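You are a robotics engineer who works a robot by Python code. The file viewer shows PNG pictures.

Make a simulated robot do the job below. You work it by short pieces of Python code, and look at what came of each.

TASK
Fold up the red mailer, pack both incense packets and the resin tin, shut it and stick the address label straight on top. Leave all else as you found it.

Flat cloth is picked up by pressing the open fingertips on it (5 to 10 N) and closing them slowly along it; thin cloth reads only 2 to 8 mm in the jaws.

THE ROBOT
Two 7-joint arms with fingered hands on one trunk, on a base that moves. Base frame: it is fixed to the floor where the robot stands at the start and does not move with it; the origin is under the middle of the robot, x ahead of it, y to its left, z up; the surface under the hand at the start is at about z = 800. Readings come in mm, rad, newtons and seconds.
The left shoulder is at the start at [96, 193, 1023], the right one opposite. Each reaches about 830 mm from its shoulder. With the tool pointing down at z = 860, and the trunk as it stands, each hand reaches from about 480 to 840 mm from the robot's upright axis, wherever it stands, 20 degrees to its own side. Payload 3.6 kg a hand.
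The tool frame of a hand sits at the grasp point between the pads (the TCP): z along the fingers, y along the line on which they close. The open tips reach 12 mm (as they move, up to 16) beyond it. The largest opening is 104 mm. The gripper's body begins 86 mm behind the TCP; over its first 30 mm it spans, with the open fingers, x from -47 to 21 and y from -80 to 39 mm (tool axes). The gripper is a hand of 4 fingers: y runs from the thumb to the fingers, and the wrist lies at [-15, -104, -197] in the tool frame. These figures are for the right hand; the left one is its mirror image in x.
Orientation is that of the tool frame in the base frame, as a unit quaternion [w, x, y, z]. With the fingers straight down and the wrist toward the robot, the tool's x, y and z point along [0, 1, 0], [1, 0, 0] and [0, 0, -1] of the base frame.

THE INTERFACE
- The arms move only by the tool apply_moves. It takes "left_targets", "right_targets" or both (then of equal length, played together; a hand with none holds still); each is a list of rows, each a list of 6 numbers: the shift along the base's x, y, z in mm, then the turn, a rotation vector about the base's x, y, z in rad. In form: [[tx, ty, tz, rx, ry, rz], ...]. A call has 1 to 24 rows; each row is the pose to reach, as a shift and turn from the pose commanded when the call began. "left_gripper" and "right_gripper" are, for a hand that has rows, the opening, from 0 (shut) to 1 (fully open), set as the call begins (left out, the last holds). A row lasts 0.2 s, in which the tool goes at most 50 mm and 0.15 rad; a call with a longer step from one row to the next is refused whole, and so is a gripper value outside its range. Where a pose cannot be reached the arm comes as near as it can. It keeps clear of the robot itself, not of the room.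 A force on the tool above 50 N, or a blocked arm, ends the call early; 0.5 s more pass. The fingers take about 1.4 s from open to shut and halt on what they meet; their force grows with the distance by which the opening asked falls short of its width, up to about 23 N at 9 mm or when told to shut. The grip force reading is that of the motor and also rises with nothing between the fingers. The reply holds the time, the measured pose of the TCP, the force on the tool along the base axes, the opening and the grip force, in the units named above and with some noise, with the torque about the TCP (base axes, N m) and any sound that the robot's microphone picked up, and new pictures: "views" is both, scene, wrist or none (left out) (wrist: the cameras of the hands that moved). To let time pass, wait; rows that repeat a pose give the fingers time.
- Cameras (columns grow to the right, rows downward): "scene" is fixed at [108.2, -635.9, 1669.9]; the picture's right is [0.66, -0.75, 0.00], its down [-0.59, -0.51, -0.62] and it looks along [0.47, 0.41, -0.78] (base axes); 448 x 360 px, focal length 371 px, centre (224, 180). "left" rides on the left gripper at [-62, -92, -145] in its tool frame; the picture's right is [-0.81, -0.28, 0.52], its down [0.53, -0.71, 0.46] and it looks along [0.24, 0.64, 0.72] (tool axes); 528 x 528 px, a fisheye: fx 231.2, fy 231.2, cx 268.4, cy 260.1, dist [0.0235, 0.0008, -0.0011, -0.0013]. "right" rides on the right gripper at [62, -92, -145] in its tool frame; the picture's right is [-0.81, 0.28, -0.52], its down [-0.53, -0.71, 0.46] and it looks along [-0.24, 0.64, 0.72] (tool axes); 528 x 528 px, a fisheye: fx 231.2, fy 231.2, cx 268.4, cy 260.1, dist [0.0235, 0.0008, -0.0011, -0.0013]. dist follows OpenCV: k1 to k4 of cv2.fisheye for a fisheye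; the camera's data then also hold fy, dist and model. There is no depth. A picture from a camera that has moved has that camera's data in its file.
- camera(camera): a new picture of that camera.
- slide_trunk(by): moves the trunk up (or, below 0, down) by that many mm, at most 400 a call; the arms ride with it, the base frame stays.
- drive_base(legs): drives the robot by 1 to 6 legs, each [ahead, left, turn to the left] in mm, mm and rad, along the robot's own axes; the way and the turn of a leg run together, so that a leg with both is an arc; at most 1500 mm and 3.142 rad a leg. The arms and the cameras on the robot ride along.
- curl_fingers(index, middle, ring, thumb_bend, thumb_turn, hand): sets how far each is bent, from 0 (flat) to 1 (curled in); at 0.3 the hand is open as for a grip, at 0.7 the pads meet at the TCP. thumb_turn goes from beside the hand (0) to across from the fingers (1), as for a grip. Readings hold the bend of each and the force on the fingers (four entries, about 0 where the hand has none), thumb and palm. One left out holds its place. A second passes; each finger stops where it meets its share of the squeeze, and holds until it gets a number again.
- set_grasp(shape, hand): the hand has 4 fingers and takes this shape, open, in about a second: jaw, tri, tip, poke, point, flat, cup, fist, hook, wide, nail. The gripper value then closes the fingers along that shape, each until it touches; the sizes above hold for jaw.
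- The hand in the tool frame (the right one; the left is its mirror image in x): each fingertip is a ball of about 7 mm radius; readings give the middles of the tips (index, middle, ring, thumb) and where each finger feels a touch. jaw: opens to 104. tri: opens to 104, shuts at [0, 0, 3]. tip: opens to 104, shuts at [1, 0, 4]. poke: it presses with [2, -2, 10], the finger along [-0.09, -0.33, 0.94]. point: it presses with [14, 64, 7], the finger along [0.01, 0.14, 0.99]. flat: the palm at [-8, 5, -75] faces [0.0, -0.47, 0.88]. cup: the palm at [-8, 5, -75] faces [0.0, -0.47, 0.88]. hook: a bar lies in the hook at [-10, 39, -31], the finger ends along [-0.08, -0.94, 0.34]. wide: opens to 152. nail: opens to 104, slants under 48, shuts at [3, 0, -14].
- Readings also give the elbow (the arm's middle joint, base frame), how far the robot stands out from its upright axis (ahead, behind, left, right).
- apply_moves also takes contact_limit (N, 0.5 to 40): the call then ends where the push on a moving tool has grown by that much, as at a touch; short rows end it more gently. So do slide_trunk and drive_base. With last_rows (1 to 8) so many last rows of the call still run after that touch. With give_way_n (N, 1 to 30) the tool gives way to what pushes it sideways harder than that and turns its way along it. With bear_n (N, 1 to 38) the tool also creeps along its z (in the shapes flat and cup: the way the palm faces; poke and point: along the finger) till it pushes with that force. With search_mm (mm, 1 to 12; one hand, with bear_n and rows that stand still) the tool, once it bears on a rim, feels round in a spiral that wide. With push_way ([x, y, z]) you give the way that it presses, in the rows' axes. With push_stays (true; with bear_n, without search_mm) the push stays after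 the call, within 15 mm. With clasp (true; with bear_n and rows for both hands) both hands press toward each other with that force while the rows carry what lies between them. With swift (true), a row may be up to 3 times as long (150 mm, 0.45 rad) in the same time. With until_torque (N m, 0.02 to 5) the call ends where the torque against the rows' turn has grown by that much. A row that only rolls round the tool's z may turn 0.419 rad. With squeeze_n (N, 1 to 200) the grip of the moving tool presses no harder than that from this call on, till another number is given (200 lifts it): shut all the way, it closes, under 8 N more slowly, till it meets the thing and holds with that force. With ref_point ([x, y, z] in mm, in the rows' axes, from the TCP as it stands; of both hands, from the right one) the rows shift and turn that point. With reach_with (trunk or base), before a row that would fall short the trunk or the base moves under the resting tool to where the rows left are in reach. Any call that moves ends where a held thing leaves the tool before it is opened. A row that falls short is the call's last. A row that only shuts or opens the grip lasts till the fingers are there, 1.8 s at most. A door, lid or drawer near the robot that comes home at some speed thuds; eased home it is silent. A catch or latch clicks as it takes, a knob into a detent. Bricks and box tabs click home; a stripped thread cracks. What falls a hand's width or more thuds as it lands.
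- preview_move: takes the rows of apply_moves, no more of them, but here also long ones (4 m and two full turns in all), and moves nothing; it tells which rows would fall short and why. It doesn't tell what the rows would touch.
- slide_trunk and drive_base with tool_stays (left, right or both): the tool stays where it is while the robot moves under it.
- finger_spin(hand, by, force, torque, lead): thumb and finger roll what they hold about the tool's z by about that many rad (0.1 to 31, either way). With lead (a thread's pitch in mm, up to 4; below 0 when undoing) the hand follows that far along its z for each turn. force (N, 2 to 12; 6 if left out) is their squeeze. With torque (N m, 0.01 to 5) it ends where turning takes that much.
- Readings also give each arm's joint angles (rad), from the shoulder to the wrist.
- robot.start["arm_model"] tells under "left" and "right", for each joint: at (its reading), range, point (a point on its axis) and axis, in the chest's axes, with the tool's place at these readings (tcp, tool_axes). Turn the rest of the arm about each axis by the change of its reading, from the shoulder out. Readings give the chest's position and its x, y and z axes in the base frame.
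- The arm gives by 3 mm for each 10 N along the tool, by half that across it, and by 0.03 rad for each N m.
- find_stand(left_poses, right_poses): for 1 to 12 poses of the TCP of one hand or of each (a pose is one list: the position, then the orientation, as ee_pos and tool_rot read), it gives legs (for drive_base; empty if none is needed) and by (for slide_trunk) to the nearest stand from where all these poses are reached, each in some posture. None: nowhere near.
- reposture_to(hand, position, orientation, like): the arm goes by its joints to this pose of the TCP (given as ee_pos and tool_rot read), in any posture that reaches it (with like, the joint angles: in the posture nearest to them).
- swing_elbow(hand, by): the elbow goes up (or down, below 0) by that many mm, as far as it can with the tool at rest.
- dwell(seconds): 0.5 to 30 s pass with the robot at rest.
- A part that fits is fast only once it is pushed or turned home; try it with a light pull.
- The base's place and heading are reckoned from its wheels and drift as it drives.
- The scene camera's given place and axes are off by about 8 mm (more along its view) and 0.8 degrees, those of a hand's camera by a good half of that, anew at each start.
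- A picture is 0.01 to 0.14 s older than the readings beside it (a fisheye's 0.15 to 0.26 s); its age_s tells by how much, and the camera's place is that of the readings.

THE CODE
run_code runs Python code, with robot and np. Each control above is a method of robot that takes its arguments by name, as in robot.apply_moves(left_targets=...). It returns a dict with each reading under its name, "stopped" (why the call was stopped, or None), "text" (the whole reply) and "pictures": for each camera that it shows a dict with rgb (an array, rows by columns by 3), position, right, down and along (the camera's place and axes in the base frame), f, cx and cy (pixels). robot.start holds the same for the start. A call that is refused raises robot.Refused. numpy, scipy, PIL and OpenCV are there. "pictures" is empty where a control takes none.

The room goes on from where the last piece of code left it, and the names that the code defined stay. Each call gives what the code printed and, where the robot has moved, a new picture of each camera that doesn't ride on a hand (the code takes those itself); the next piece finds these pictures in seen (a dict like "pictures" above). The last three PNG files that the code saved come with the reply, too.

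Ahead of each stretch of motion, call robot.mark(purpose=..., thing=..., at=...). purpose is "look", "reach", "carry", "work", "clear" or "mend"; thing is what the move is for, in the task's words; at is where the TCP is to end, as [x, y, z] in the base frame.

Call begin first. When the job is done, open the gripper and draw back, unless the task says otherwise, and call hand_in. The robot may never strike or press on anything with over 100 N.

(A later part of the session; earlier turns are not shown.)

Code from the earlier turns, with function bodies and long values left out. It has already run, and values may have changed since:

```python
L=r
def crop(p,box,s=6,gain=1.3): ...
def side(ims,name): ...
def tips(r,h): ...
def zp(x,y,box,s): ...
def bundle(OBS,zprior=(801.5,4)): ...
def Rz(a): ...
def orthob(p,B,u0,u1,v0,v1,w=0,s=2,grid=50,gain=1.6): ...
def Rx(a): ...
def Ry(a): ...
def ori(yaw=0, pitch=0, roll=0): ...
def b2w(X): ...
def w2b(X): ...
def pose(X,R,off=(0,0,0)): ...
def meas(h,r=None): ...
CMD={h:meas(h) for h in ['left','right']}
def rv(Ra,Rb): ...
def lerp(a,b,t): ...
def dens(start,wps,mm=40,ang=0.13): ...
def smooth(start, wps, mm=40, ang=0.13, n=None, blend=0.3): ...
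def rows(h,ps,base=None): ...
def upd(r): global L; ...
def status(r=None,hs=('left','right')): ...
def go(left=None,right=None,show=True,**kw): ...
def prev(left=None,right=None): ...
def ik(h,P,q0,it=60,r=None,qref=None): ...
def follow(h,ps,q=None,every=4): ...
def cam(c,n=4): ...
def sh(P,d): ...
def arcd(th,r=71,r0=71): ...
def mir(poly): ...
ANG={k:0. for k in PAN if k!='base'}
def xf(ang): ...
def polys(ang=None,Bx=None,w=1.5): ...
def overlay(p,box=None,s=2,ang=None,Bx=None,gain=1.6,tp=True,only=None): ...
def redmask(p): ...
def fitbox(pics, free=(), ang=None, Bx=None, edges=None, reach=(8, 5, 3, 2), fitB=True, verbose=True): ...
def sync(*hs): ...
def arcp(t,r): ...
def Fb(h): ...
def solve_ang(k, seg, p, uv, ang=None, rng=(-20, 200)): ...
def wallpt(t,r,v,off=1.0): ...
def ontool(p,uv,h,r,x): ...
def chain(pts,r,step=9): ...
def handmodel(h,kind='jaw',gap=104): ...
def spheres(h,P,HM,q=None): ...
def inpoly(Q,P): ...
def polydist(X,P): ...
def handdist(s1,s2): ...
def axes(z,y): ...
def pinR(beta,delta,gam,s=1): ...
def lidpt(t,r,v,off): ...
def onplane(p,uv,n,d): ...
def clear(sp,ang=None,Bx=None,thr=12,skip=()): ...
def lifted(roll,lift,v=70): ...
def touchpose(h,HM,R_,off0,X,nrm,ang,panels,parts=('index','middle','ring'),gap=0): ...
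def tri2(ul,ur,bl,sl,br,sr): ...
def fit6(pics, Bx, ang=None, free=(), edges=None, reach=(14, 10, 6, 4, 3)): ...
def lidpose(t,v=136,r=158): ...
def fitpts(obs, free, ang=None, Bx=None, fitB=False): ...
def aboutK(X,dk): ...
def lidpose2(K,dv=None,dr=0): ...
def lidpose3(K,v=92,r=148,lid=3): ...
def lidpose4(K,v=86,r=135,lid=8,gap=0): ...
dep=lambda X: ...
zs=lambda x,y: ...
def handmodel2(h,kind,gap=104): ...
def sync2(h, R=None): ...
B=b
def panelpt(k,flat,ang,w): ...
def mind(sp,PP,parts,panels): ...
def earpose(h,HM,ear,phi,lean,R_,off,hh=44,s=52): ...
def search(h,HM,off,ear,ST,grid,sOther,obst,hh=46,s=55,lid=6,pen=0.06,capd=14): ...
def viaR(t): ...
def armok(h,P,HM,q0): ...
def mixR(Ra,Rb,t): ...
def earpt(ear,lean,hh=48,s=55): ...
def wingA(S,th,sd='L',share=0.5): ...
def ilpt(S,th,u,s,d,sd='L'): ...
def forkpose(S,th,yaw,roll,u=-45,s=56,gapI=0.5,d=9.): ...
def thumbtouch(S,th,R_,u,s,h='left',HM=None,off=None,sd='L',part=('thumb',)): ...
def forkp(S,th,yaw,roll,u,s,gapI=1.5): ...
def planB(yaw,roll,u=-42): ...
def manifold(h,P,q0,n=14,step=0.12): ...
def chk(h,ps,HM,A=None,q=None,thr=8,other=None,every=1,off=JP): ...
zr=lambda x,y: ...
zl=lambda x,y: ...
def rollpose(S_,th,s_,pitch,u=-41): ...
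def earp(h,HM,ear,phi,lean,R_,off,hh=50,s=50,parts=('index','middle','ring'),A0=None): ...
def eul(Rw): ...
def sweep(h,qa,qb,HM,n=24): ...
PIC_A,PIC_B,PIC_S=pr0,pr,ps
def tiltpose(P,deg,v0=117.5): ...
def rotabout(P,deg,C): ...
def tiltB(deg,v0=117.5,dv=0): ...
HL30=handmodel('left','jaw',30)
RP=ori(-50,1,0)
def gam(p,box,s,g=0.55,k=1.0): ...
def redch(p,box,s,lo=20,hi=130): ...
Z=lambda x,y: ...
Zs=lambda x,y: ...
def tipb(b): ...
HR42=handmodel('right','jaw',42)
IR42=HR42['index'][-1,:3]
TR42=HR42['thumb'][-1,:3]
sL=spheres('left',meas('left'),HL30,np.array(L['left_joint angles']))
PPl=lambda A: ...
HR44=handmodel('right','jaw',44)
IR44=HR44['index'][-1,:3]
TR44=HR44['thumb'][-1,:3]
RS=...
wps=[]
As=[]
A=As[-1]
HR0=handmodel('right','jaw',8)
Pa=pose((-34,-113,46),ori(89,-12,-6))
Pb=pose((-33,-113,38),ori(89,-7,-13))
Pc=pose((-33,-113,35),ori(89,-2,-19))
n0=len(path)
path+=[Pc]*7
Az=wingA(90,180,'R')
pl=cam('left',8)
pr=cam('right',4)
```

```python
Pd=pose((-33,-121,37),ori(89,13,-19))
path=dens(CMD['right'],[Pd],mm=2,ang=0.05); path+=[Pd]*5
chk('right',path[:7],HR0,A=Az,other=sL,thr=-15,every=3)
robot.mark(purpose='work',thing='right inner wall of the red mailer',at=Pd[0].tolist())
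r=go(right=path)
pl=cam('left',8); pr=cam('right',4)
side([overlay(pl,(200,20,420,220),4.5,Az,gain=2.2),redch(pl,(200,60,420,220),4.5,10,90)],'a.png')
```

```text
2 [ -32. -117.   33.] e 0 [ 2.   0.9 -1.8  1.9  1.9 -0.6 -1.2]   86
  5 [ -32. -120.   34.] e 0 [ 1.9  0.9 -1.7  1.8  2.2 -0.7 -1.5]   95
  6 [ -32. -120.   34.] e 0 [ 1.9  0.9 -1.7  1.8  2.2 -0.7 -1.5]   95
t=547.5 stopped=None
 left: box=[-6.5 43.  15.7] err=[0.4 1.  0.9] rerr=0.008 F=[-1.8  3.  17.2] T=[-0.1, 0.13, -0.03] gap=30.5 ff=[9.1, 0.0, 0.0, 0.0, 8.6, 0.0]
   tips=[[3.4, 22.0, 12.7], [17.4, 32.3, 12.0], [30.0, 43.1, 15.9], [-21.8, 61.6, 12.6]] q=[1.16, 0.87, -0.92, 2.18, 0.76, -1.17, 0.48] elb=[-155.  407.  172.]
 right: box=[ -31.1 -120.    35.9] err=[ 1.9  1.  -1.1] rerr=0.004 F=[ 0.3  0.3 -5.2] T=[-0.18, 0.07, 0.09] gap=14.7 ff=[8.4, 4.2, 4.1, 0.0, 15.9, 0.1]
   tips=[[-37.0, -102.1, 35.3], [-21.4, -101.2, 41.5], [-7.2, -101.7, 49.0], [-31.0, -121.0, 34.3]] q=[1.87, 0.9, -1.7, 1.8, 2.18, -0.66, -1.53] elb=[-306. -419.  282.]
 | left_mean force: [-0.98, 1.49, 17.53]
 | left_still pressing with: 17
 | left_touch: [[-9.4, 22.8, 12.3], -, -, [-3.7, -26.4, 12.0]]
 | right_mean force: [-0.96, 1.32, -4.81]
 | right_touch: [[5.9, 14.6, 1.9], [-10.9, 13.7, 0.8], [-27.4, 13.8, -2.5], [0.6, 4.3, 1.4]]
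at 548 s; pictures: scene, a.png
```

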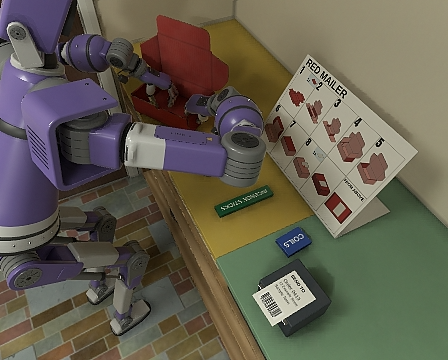

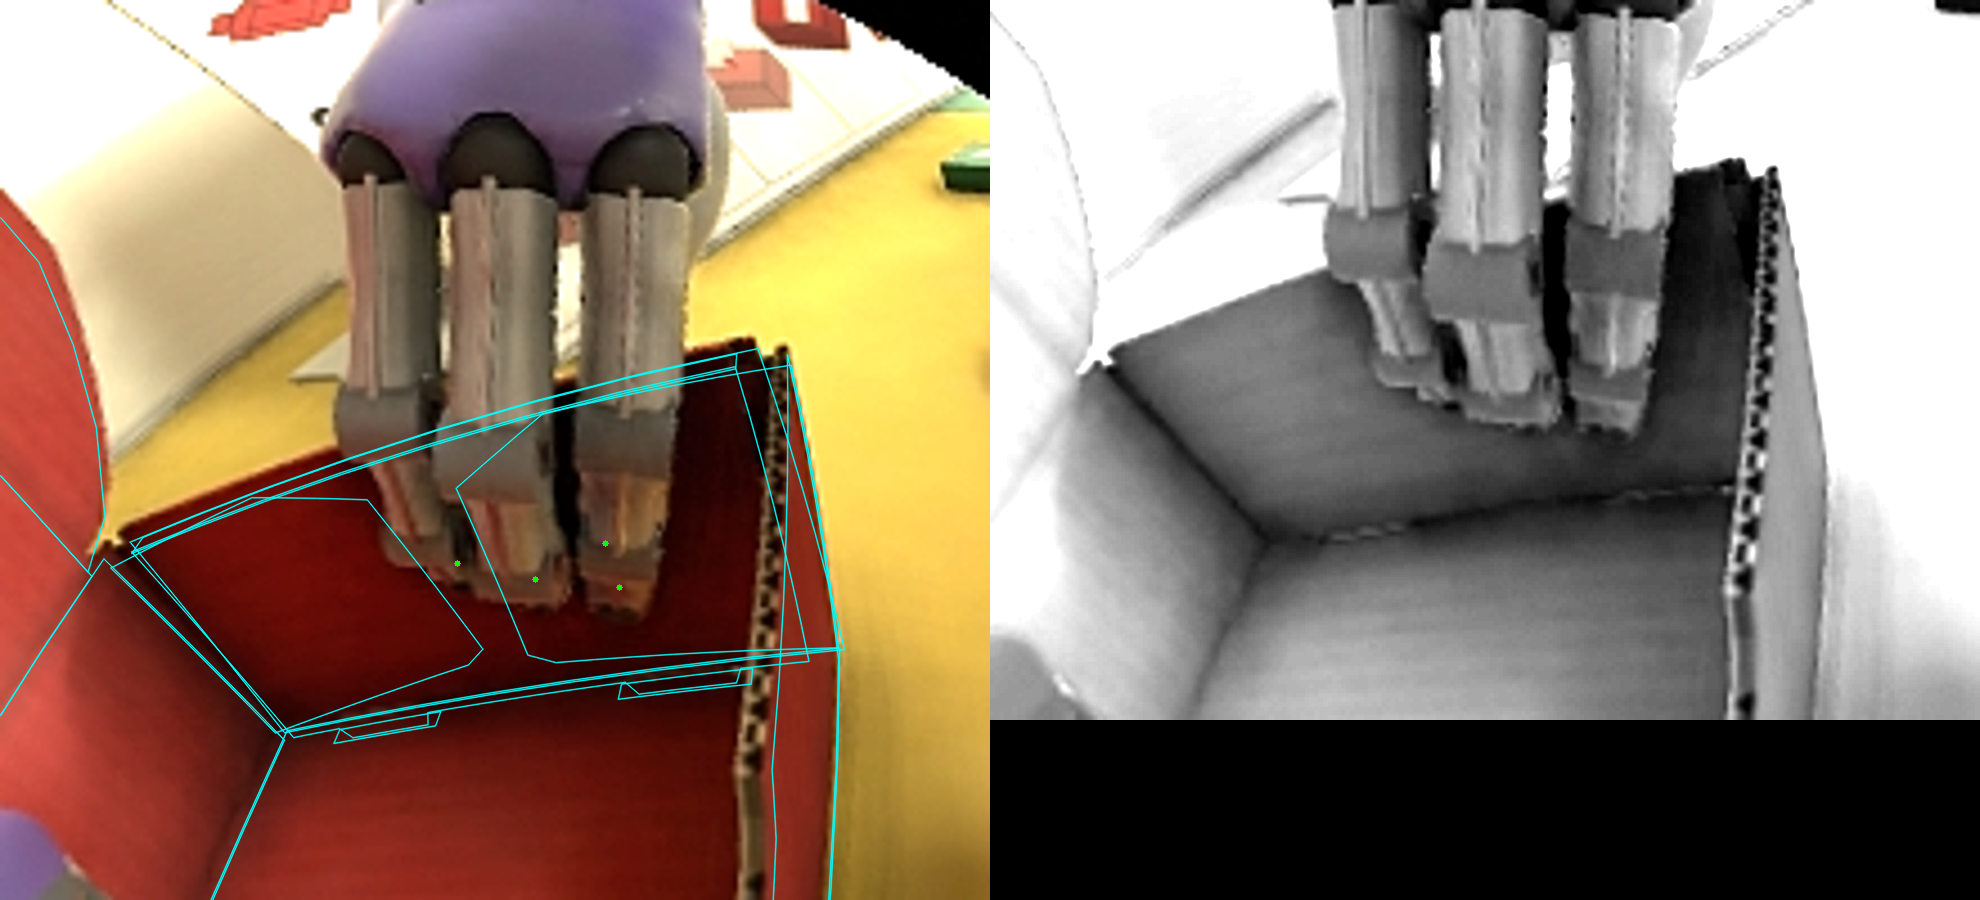

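```python
Pe1=rotabout(CMD['right'],15,(0,-111.5,35)); Pe1=sh(Pe1,(0,0,-4)); print(w2b(Pe1[0]).round(1),eul(Pe1[1]))
path=dens(CMD['right'],[Pe1],mm=2,ang=0.05); path+=[Pe1]*6
robot.mark(purpose='work',thing='right inner wall of the red mailer',at=Pe1[0].tolist())
r=go(right=path,bear_n=14,push_way=[0,0,-1],push_stays=True)
pl=cam('left',8); pr=cam('right',4)
side([overlay(pl,(200,20,420,220),4.5,Az,gain=2.2),redch(pl,(200,60,420,220),4.5,10,90)],'a.png')
```

```text
[ -33.  -120.2   35.4] [ 94.  -3. -19.]
t=550.4 stopped=None
 left: box=[-5.9 43.3 15.5] err=[1.  1.3 0.7] rerr=0.007 F=[-0.3  1.9 17.2] T=[0.27, 0.39, -0.06] gap=31.6 ff=[1.0, 0.0, 0.0, 0.1, 16.0, 0.0]
   tips=[[3.9, 22.4, 12.2], [17.9, 32.6, 11.5], [30.6, 43.3, 15.5], [-20.8, 60.7, 12.1]] q=[1.17, 0.86, -0.92, 2.17, 0.76, -1.18, 0.47] elb=[-156.  404.  172.]
 right: box=[ -32.6 -118.7   33. ] err=[0. 0. 0.] rerr=0.000 F=[-3.5 -2.5 14.1] T=[0.06, 0.07, 0.02] gap=14.9 ff=[9.3, 5.0, 2.0, 0.0, 18.8, 0.0]
   tips=[[-38.1, -102.0, 27.4], [-23.2, -102.2, 35.3], [-8.1, -101.8, 43.1], [-31.8, -120.3, 31.7]] q=[2.07, 0.81, -1.89, 1.89, 1.81, -0.63, -1.12] elb=[-275. -404.  321.]
 | left_mean force: [-0.48, 2.25, 17.55]
 | left_still pressing with: 17
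 | left_touch: [[-9.6, 23.2, 12.6], -, -, [-2.7, -26.2, 11.8]]
 | right_mean force: [-2.44, -3.3, 14.15]
 | right_still pressing with: 14
 | right_touch: [[5.4, 11.5, 3.1], [-9.9, 11.5, 1.2], [-26.8, 9.6, -1.4], [-0.5, 3.1, 0.8]]
at 550 s; pictures: scene, a.png
```

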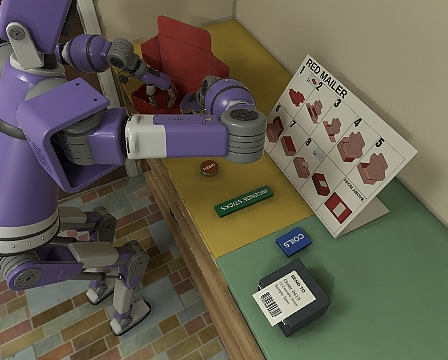

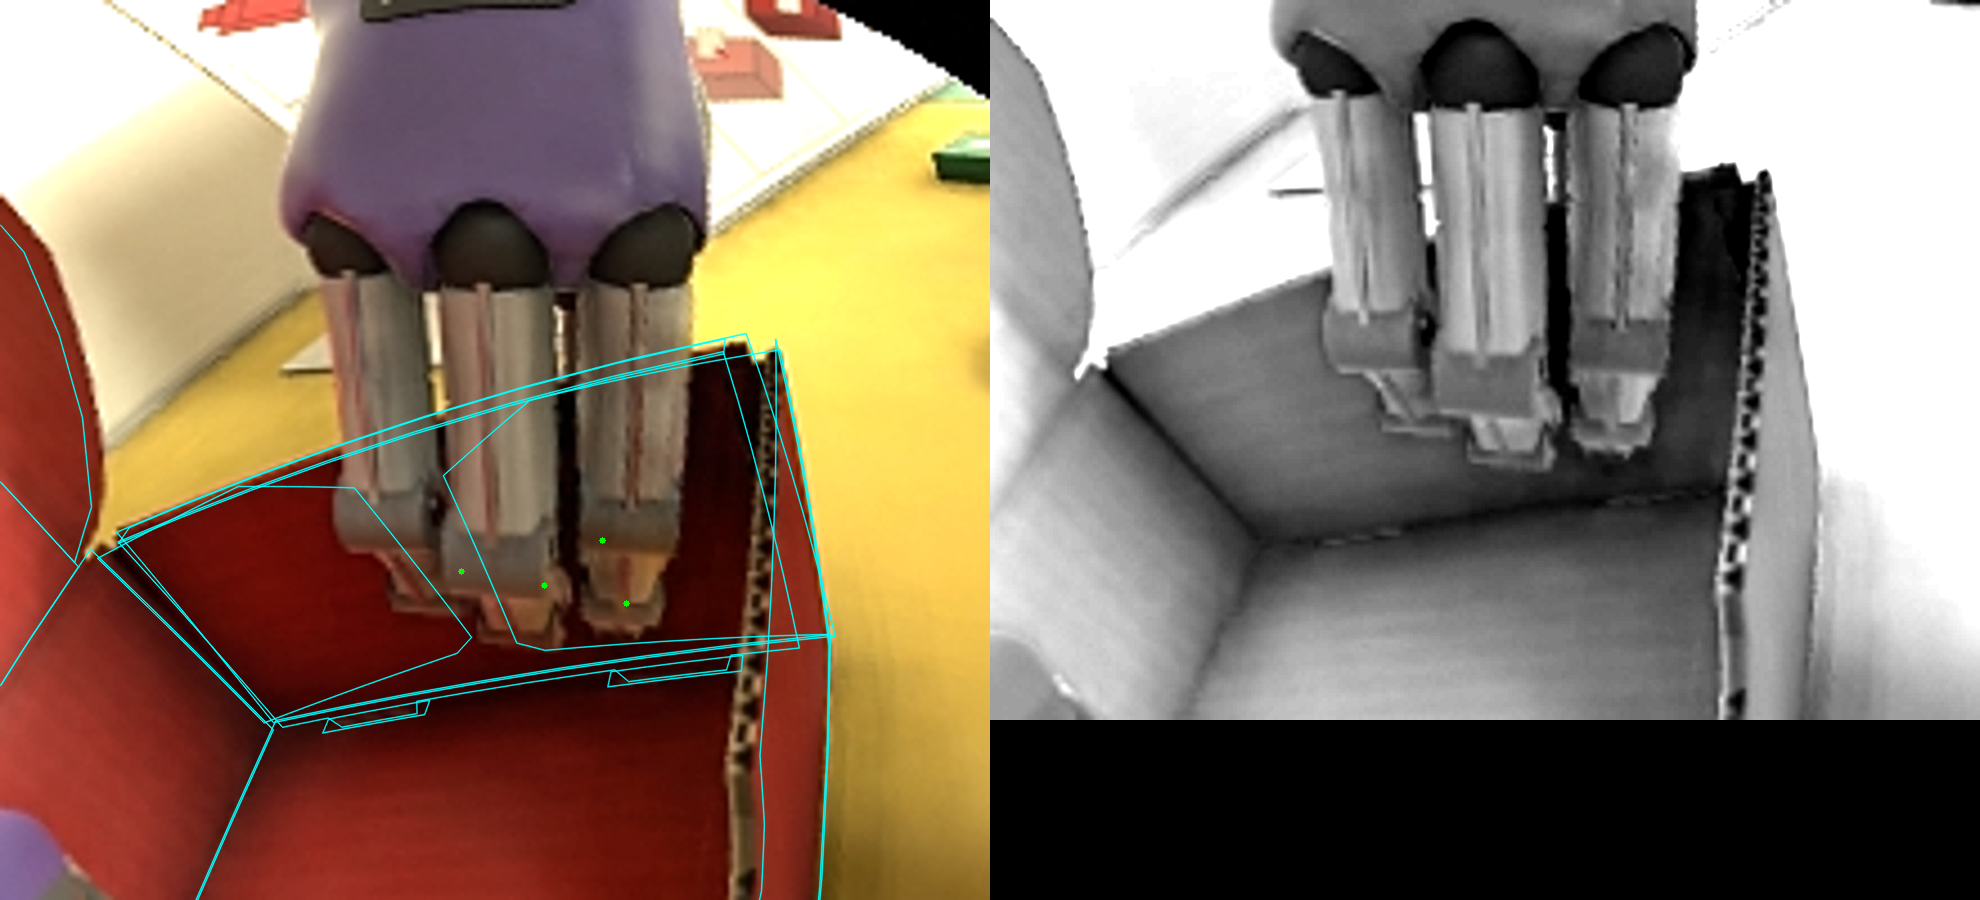

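```python
ANG.update(SR=90,PR=90,IR=90)
HRpin=handmodel('right','jaw',24)
sR=spheres('right',meas('right'),HRpin,np.array(L['right_joint angles']))
PP=polys(ANG,None,1.2); ql=np.array(L['left_joint angles']); res=[]
for gap in (0,30,104):
  HM=handmodel('left','jaw',gap); off=HM['index'][-1,:3]
  for hd in (-30,-45,-60,-75,-90):
    for pt in (5,18,30):
      for ro in (-20,-10,0,10):
        P=pose((22,-104.5,82),ori(hd,pt,ro),off); q,e,er,_=ik('left',P,ql); sp=spheres('left',P,HM,q)
        d={'hand':handdist(sp,sR)[0]}
        v=np.vstack([sp[k] for k in sp if k!='index'])
        for k in ('lid','K','F','dR','dL','tuck'): d[k]=round((polydist(v[:,:3],PP[k])-v[:,3]).min()-1.2)
        d['wall']=min(round((polydist(v[:,:3],PP[k])-v[:,3]).min()-1.2) for k in ('IR','PR'))
        res.append((min(d['hand'],d['lid'],d['F']+5,d['K']+5,d['wall']*3+6)-e*5,gap,hd,pt,ro,round(e),{k:d[k] for k in ('hand','lid','F','wall')},q.round(1)))
res.sort(key=lambda x:-x[0])
for x in res[:14]: print(x)
```

```text
(np.float64(20.8551282861962), 0, -75, 18, 10, 0, {'hand': 21, 'lid': 21, 'F': 76, 'wall': 6}, array([ 1.4,  0.6, -1. ,  2. ,  0.9, -0.9,  0. ]))
(np.float64(19.968364283534527), 30, -75, 5, 10, 0, {'hand': 21, 'lid': 20, 'F': 87, 'wall': 6}, array([ 1.5,  0.5, -1. ,  1.9,  0.9, -1.2,  0.1]))
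(np.float64(18.951096827760587), 0, -75, 5, 10, 0, {'hand': 21, 'lid': 19, 'F': 93, 'wall': 6}, array([ 1.5,  0.5, -1. ,  1.9,  0.9, -1.2,  0.1]))
(np.float64(18.85561498784714), 30, -75, 18, 10, 0, {'hand': 19, 'lid': 21, 'F': 79, 'wall': 6}, array([ 1.4,  0.7, -1. ,  2. ,  0.9, -0.9,  0. ]))
(np.float64(17.99726983957086), 104, -45, 5, -10, 0, {'hand': 20, 'lid': 23, 'F': 13, 'wall': 8}, array([ 1.3,  0.6, -0.9,  2.1,  0.7, -1.3,  0.7]))
(np.float64(17.994941768042626), 104, -60, 5, 0, 0, {'hand': 18, 'lid': 20, 'F': 40, 'wall': 6}, array([ 1.4,  0.6, -0.9,  2.1,  0.8, -1.3,  0.4]))
(np.float64(17.992078004491514), 104, -60, 18, -10, 0, {'hand': 22, 'lid': 20, 'F': 34, 'wall': 4}, array([ 1.2,  0.7, -0.9,  2.1,  0.9, -0.9,  0.4]))
(np.float64(17.9848322324745), 0, -75, 30, 10, 0, {'hand': 18, 'lid': 22, 'F': 58, 'wall': 6}, array([ 1.3,  0.7, -1. ,  2. ,  0.9, -0.6, -0.1]))
(np.float64(17.94641547217018), 0, -90, 5, 10, 0, {'hand': 21, 'lid': 20, 'F': 100, 'wall': 4}, array([ 1.5,  0.5, -1. ,  1.8,  1.2, -1.1, -0.3]))
(np.float64(17.938926435372377), 30, -90, 5, 10, 0, {'hand': 20, 'lid': 20, 'F': 100, 'wall': 4}, array([ 1.5,  0.6, -1. ,  1.8,  1.2, -1.1, -0.3]))
(np.float64(17.92310303837828), 30, -75, 30, 0, 0, {'hand': 21, 'lid': 18, 'F': 61, 'wall': 4}, array([ 1.3,  0.7, -1. ,  1.9,  1.2, -0.5, -0.1]))
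(np.float64(16.994590343895144), 104, -45, 5, -20, 0, {'hand': 26, 'lid': 19, 'F': 12, 'wall': 7}, array([ 1.2,  0.6, -0.8,  2.1,  0.9, -1.2,  0.7]))
(np.float64(16.655445942612012), 104, -60, 30, -10, 0, {'hand': 17, 'lid': 22, 'F': 34, 'wall': 5}, array([ 1. ,  0.8, -0.9,  2.1,  0.7, -0.6,  0.4]))
(np.float64(15.991832305922655), 104, -60, 5, -10, 0, {'hand': 26, 'lid': 16, 'F': 38, 'wall': 4}, array([ 1.4,  0.6, -0.9,  2. ,  1. , -1.2,  0.4]))
at 550 s; pictures: none, as the robot has not moved
```

```python
IL30=HL30['index'][-1,:3]; RT=ori(-72,11,8)
sync2('left',CMD['left'][1]); m=meas('left'); Xi=w2b(tips(L,'left')[0])
wps=[pose(Xi+(0,0,6),RP,IL30),pose(Xi+(4,-6,45),ori(-55,3,2),IL30),pose((16,-40,92),ori(-65,8,6),IL30),pose((22,-92,100),RT,IL30),pose((22,-104.5,95),RT,IL30),pose((22,-104.5,86),RT,IL30)]
path=dens(CMD['left'],wps,mm=28,ang=0.12)
chk('left',path,HL30,off=IL30,other=sR,thr=8)
robot.mark(purpose='reach',thing='top of the right wall of the red mailer',at=wps[-1][0].tolist())
r=go(left=path+[wps[-1]])
pl=cam('left',5); pr=cam('right',5)
side([overlay(pl,(140,120,400,380),3.6,gain=2.0),overlay(pr,(120,120,400,400),3.3)],'a.png')
```

```text
left cmd-meas [-2.9  0.4 -8.6] fit 0.7
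  0 [ 4. 22. 18.] e 0 [ 1.2  0.9 -0.9  2.2  0.7 -1.2  0.5] h91 w149  79
  1 [ 6. 19. 38.] e 0 [ 1.2  0.9 -0.9  2.2  0.8 -1.2  0.4] h86 w145  78
  2 [ 8. 16. 57.] e 0 [ 1.3  0.9 -0.9  2.2  0.8 -1.2  0.4] h81 w143  77
  3 [11. -3. 69.] e 0 [ 1.3  0.8 -0.9  2.2  0.9 -1.2  0.3] h87 w148  62
  4 [ 13. -21.  80.] e 0 [ 1.3  0.8 -0.9  2.2  0.9 -1.2  0.3] h93 w154  48
  5 [ 16. -40.  92.] e 0 [ 1.4  0.7 -0.9  2.1  0.9 -1.2  0.2] h99 w161  36
  6 [ 19. -66.  96.] e 0 [ 1.4  0.7 -0.9  2.1  0.9 -1.2  0.2] h111 w172  26
  7 [ 22. -92. 100.] e 0 [ 1.4  0.6 -1.   2.   0.9 -1.1  0.1] h123 w184  25
  8 [  22. -105.   95.] e 0 [ 1.4  0.6 -1.   2.   0.9 -1.1  0.1] h133 w193  22
  9 [  22. -105.   86.] e 0 [ 1.4  0.6 -1.   2.   0.9 -1.1  0.1] h134 w194 index-PR:5 index-IR:5 21
t=553.0 stopped=None
 left: box=[ 20.8 -83.4  84.7] err=[-0.1 -1.7 -1.6] rerr=0.005 F=[-0.5 -0.2  0.5] T=[0.0, 0.02, -0.03] gap=31.6 ff=[0.0, 0.0, 0.0, 0.0, 0.0, 0.1]
   tips=[[22.3, -107.7, 84.4], [39.0, -102.5, 86.9], [53.7, -96.7, 93.2], [15.1, -61.2, 76.8]] q=[1.41, 0.58, -0.99, 1.99, 0.86, -1.1, 0.11] elb=[-100.  315.  175.]
 right: box=[ -32.4 -118.7   32.8] err=[ 0.2  0.1 -0.2] rerr=0.003 F=[-4.1 -1.5 15.2] T=[0.09, 0.04, 0.01] gap=14.0 ff=[9.5, 5.2, 1.9, 0.0, 19.1, 0.0]
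   tips=[[-37.9, -101.9, 27.2], [-24.1, -102.3, 35.3], [-7.9, -101.7, 42.9], [-31.6, -120.3, 31.5]] q=[2.07, 0.81, -1.89, 1.89, 1.81, -0.63, -1.12] elb=[-278. -403.  320.]
 | right_still pressing with: 14
 | right_touch: [[6.7, 11.8, 2.5], [-10.3, 10.8, 1.2], [-26.8, 9.7, -1.9], [0.2, 3.5, 1.5]]
at 553 s; pictures: scene, a.png
```

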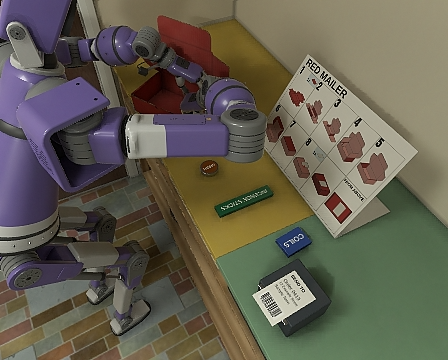

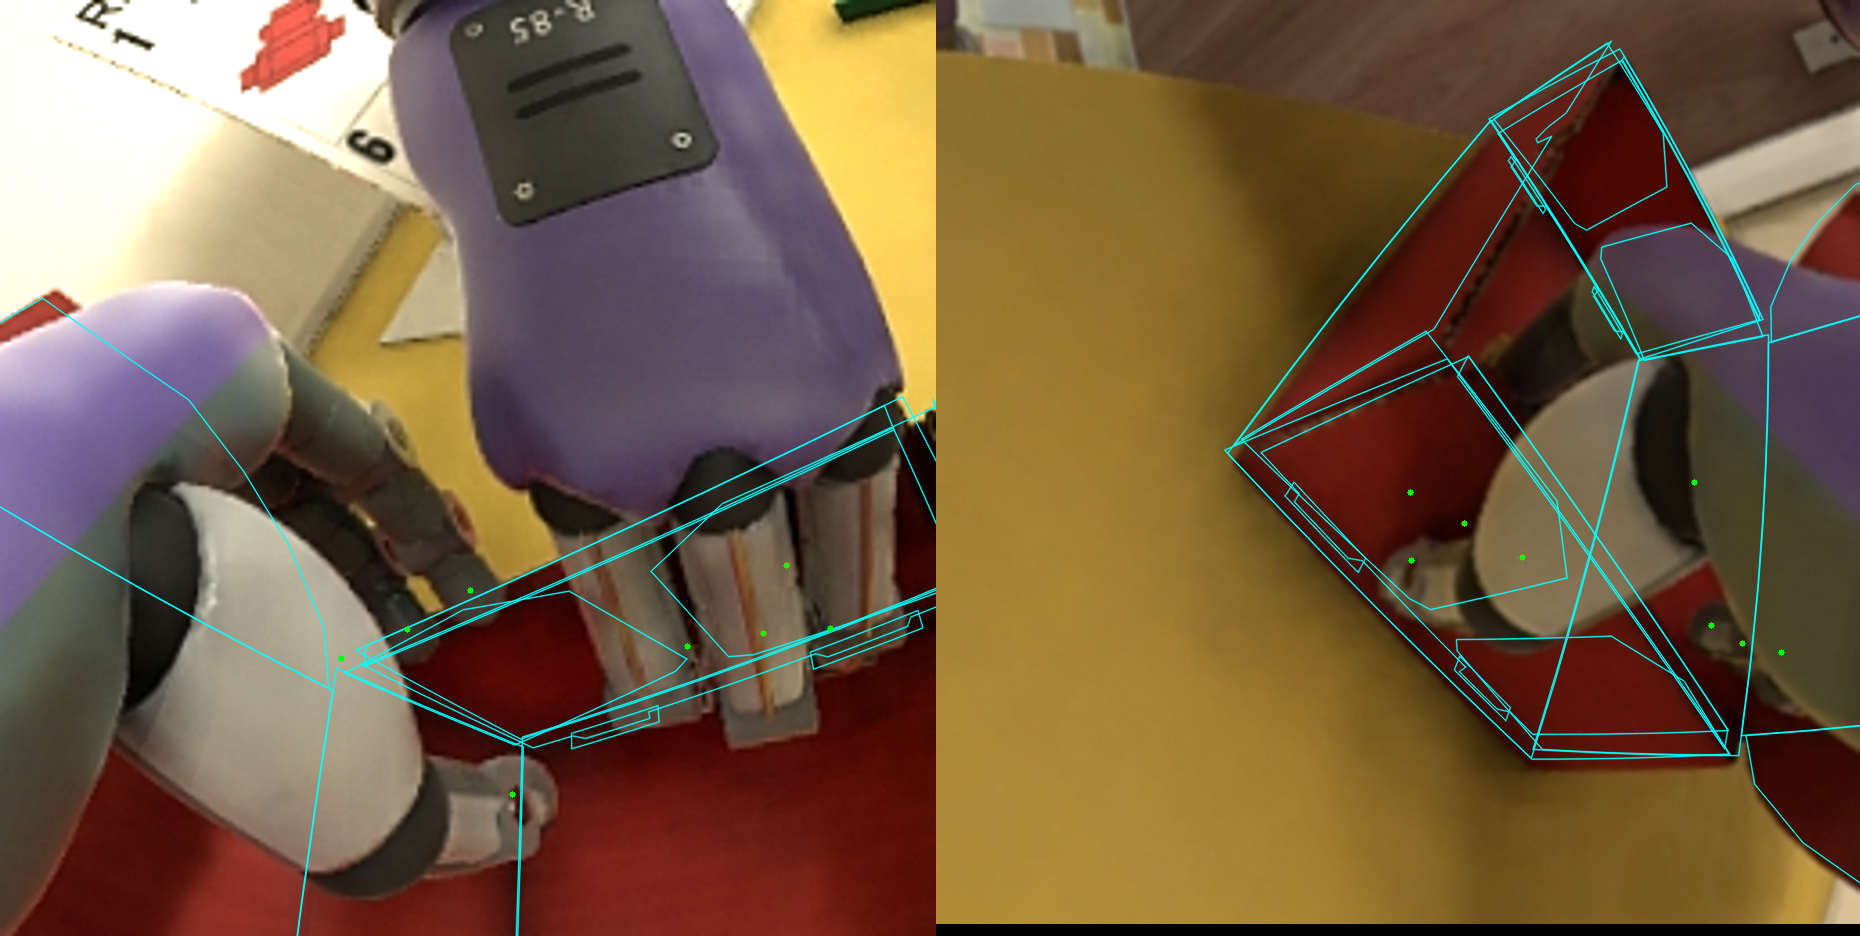

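```python
Pp=sh(CMD['left'],(0,1.2,-4))
robot.mark(purpose='work',thing='top of the right wall of the red mailer (click the tabs in)',at=Pp[0].tolist())
r=go(left=[Pp]*12,bear_n=26,push_way=[0,0,-1],push_stays=True)
print([l for l in r['text'].split('\n') if 'heard' in l])
```

```text
t=555.8 stopped=None
 left: box=[ 22.4 -79.1  32. ] err=[0. 0. 0.] rerr=0.000 F=[-0.6  9.5 10.3] T=[-0.51, -0.11, 0.11] gap=31.9 ff=[5.1, 6.5, 0.1, 0.1, 3.3, 0.0]
   tips=[[24.0, -103.4, 32.2], [39.7, -96.6, 34.8], [55.3, -92.1, 41.0], [17.3, -58.5, 24.1]] q=[1.3, 0.59, -1.02, 1.93, 0.78, -0.96, 0.06] elb=[-120.  324.  152.]
 right: box=[ -30.9 -121.8   33.3] err=[ 1.7 -3.1  0.3] rerr=0.003 F=[-2.8 -9.4 12.7] T=[0.15, 0.08, -0.09] gap=13.4 ff=[13.2, 1.9, 0.0, 0.0, 21.9, 0.1]
   tips=[[-36.1, -106.3, 29.1], [-20.3, -106.4, 35.5], [-6.3, -107.0, 42.7], [-31.0, -125.3, 31.3]] q=[2.06, 0.81, -1.89, 1.89, 1.81, -0.63, -1.13] elb=[-276. -406.  318.]
 | left_mean force: [-1.33, 5.49, 7.59]
 | left_still pressing with: 26
 | left_touch: [[-9.8, 38.0, -8.4], [9.2, 53.9, -27.7], -, [-4.6, -25.9, 10.8]]
 | right_mean force: [-1.9, -8.03, 13.48]
 | right_still pressing with: 14
 | right_touch: [[6.7, 12.0, 2.9], [-10.7, 9.0, 2.0], -, [0.7, 1.4, 1.5]]
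 | heard: click, click
['heard: click, click']
at 556 s; pictures: scene
```

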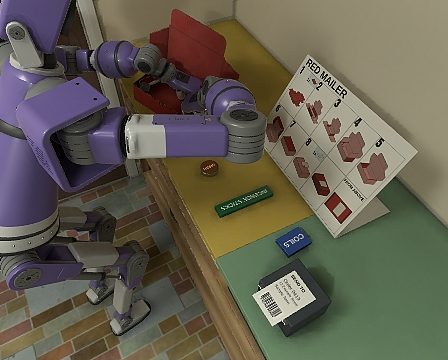

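```python
ps=cam('scene',6); pl=cam('left',4); pr=cam('right',4)
side([overlay(ps,(120,0,280,160),6),overlay(pr,None,1.8)],'a.png')
sLn=spheres('left',meas('left'),HL30,np.array(L['left_joint angles'])); print(clear(sLn,ANG,thr=15))
```

```text
index-eKR:4 index-SR:5 index-PR:-1 index-IR:-2 middle-eKR:-4 middle-SR:-3 middle-PR:-6 middle-IR:-8 ring-eKR:6 ring-SR:8 ring-PR:2 ring-IR:1 thumb-base:15
at 556 s; pictures: a.png
```

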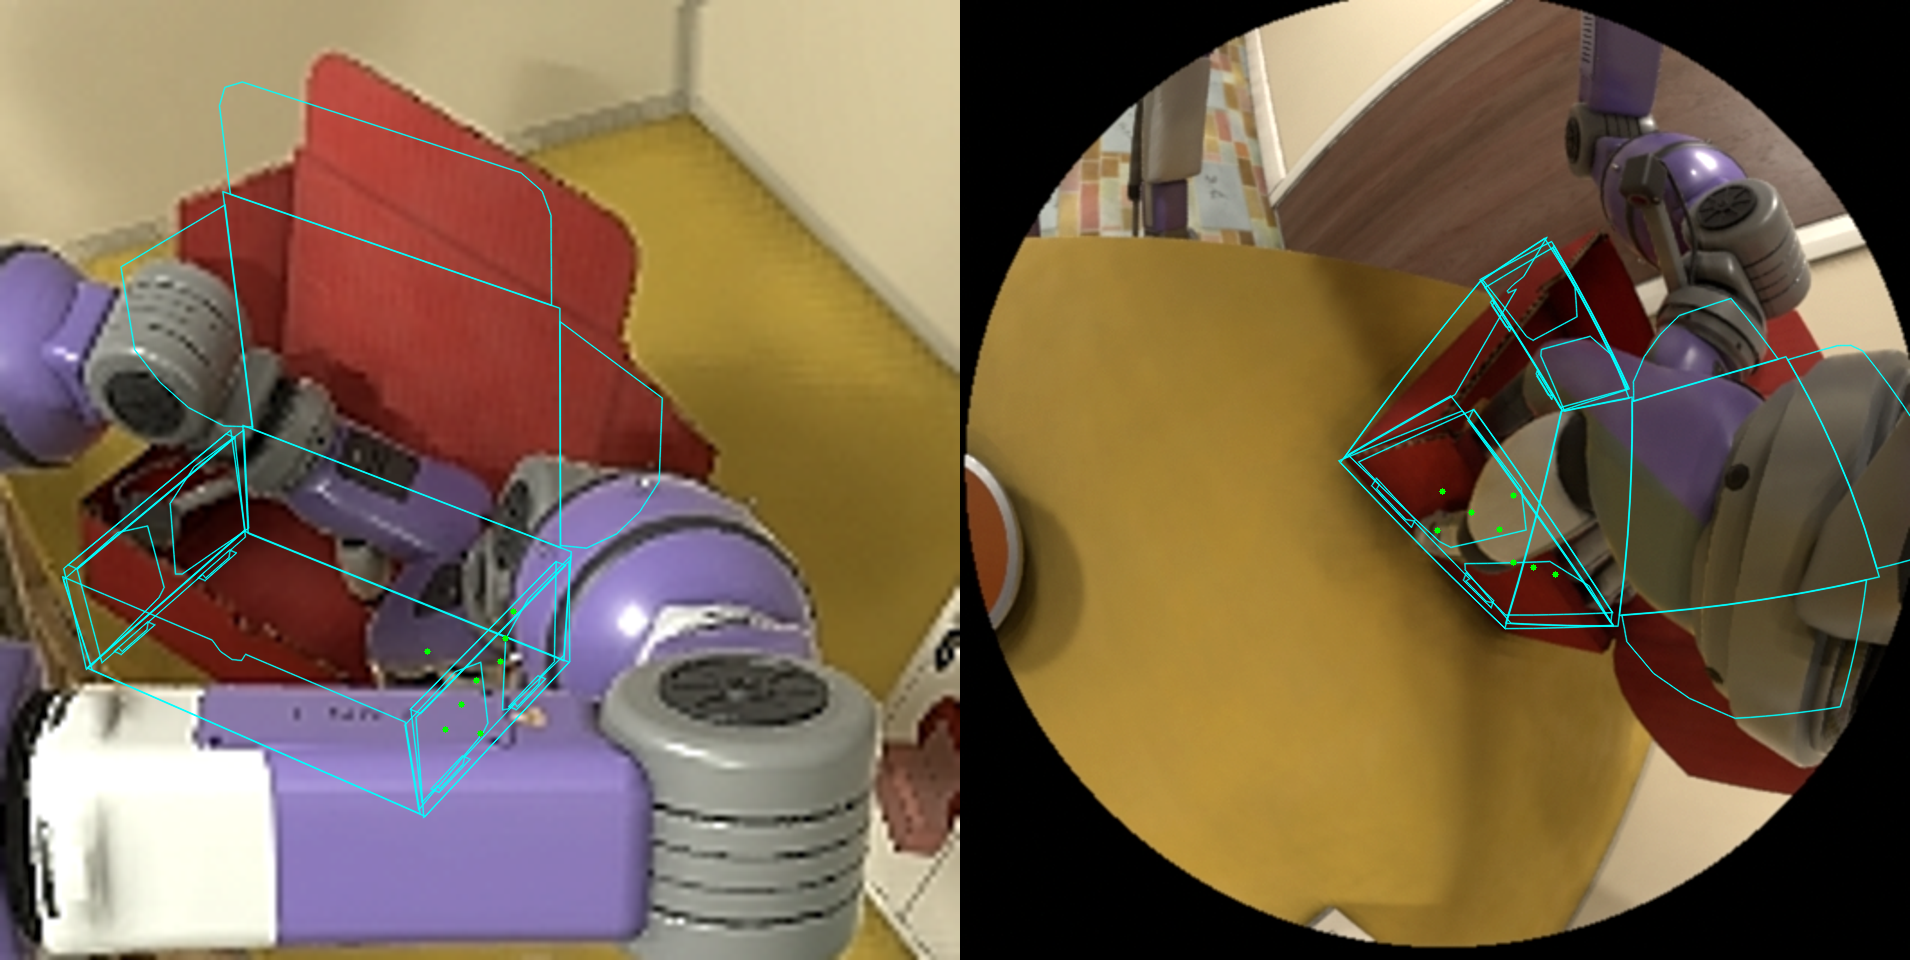

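```python
sync2('left',CMD['left'][1]); Xi=w2b(tips(L,'left')[0])
ql=np.array(L['left_joint angles'])
for X,R_ in [((-110,200,130),ori(-55,5,0)),((-130,170,130),ori(-50,5,0)),((-80,190,120),ori(-60,5,0)),((-150,150,140),ori(-40,10,0))]:
    P=pose(X,R_); q,e,dh,dw=armok('left',P,HL30,ql); print(X,round(e),q.round(1),dh,dw,clear(spheres('left',P,HL30,q),thr=30))
wps=[pose(Xi+d,RT,IL30) for d in [(0,2,2),(0,5,5),(0,9,9),(0,13,14),(-1,18,22),(-3,24,40),(-8,32,65),(-18,50,88)]]
robot.mark(purpose='clear',thing='right wall of the red mailer',at=wps[-1][0].tolist())
r=go(left=wps)
ps=cam('scene',6); pl=cam('left',4); pr=cam('right',4)
side([overlay(ps,(120,0,280,160),6),overlay(pl,None,1.8)],'a.png')
```

```text
left cmd-meas [-1.9 -2.  -6.3] fit 1.2
(-110, 200, 130) 25 [ 1.2  1.9 -0.9  2.5  1.7 -0.5 -0.1] 136 128 
(-130, 170, 130) 51 [ 1.3  1.7 -1.   2.5  1.5 -0.7  0.2] 127 111 
(-80, 190, 120) 2 [ 1.   1.8 -0.8  2.5  1.5 -0.5  0. ] 131 115 
(-150, 150, 140) 86 [ 1.4  1.7 -1.   2.5  1.4 -0.7  0.4] 126 108 
t=557.9 stopped=None
 left: box=[  5.  -30.  120.4] err=[ 0.1  0.7 -0.1] rerr=0.017 F=[ 0.2  1.2 -0.4] T=[0.0, 0.01, -0.02] gap=31.1 ff=[0.0, 0.0, 0.1, 0.1, 0.0, 0.0]
   tips=[[6.6, -54.3, 119.8], [22.6, -48.7, 121.7], [38.0, -43.2, 128.5], [-0.2, -9.1, 113.2]] q=[1.41, 0.74, -0.9, 2.16, 0.98, -1.17, 0.13] elb=[-110.  361.  196.]
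 right: box=[ -29.7 -116.9   32.8] err=[ 2.9  1.9 -0.2] rerr=0.004 F=[-2.4  0.8 14.6] T=[0.11, 0.02, 0.03] gap=14.3 ff=[12.0, 5.9, 2.8, 0.1, 20.2, 0.0]
   tips=[[-35.5, -100.3, 27.9], [-20.3, -98.9, 34.5], [-4.6, -99.7, 41.4], [-29.1, -117.5, 31.9]] q=[2.06, 0.8, -1.89, 1.89, 1.8, -0.63, -1.12] elb=[-275. -405.  323.]
 | right_still pressing with: 14
 | right_touch: [[5.9, 12.6, 2.7], [-10.2, 12.3, 1.4], [-26.1, 9.8, -0.3], [0.6, 2.7, 1.4]]
at 558 s; pictures: scene, a.png
```

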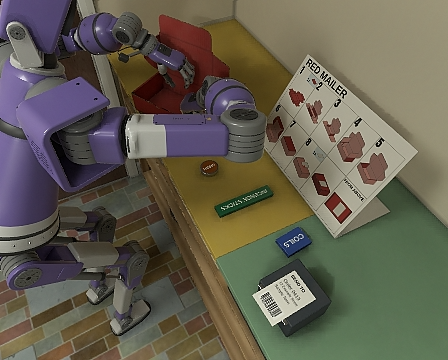

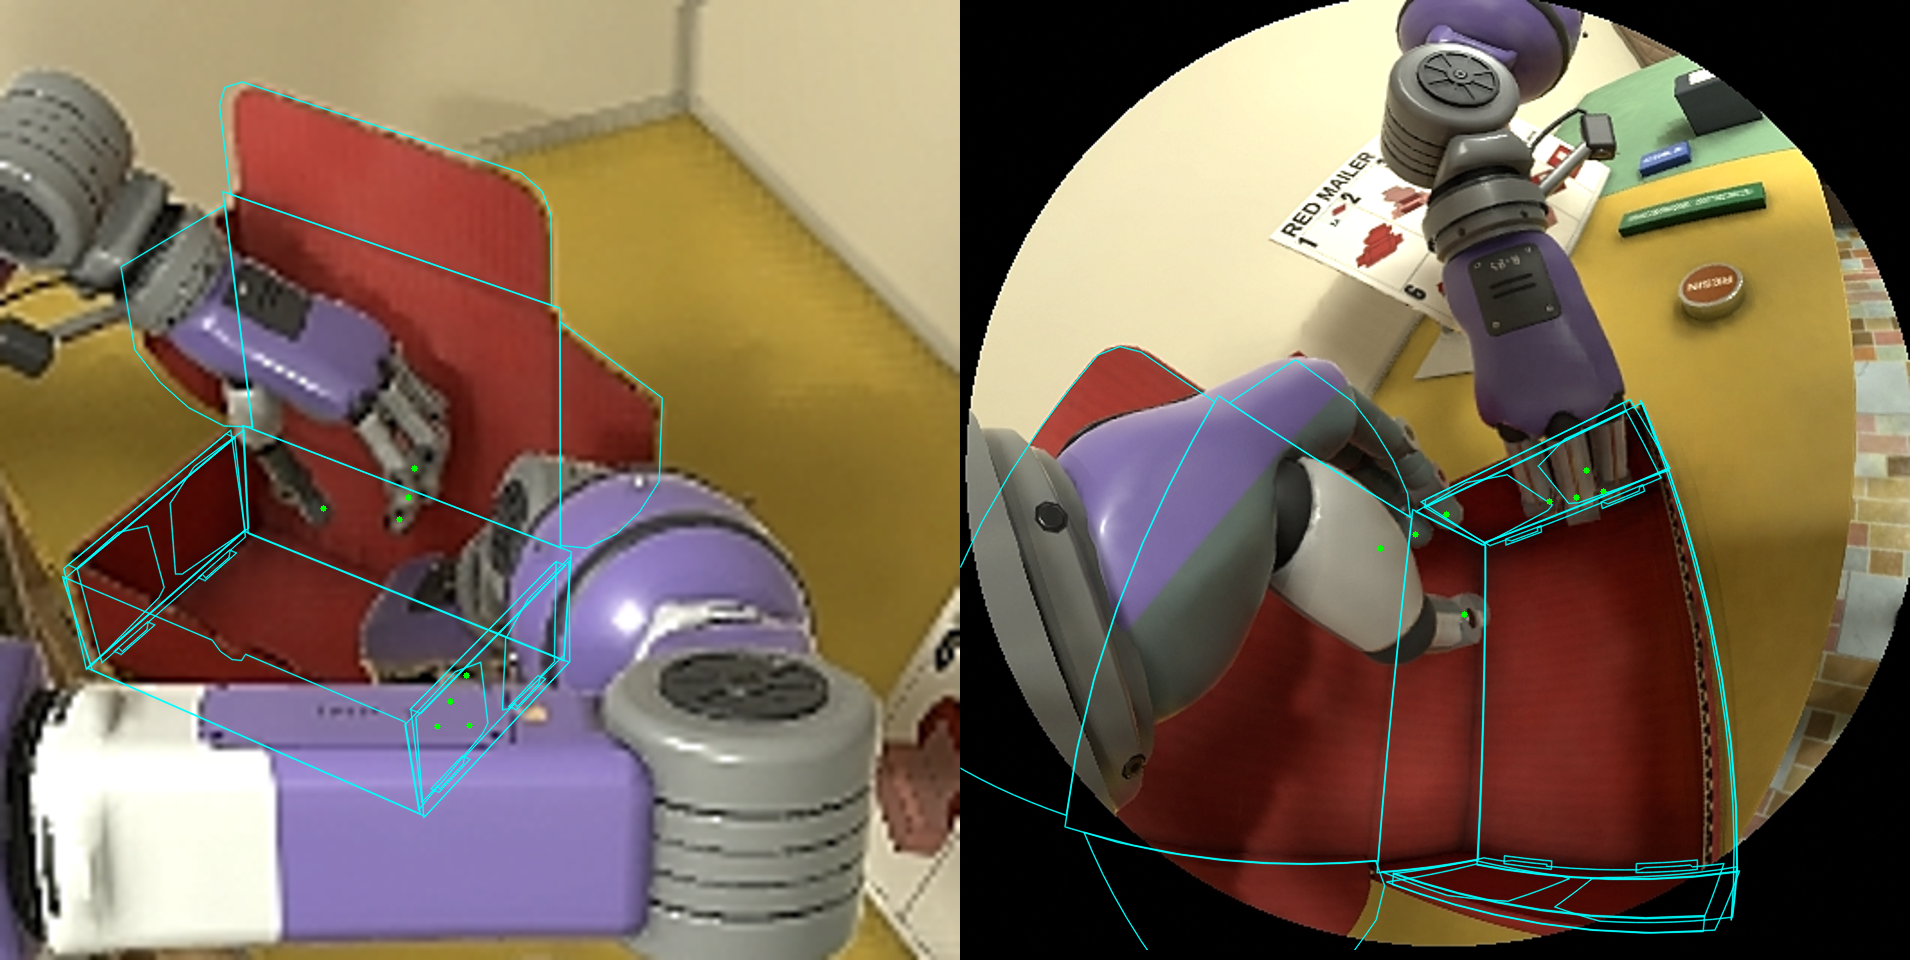

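```python
a,b=fitbox([ps,pl,pr],free=('F','K','lid','dL'),edges=('F','lid','tuck','dL','dR','SR','SL'))
B[:]=b; ANG.update(a); PIC_L=pl; ps=cam('scene',12); PIC_S=ps
print(L['stands out'],L['robot x, y, heading'],L['chest position'])
side([crop(ps,(190,150,330,340),7,1.3)],'a.png')
side([crop(PIC_B,(90,270,280,480),5,1.0),crop(PIC_A,(290,350,450,500),6,1.0)],'b.png')
side([crop(PIC_L,(350,25,470,190),7,1.0)],'c.png')
```

```text
n [94, 17, 118] med 0.17 B [750.1618 157.0711 800.       0.155 ] {'F': np.float64(83.6), 'K': np.float64(86.8), 'lid': np.float64(3.6), 'dL': np.float64(45.0)}
[540.0, 268.0, 460.0, 470.0] [265.8, 121.7, -0.063] [324.9, 119.1, 1147.7]
at 558 s; pictures: a.png, b.png, c.png
```

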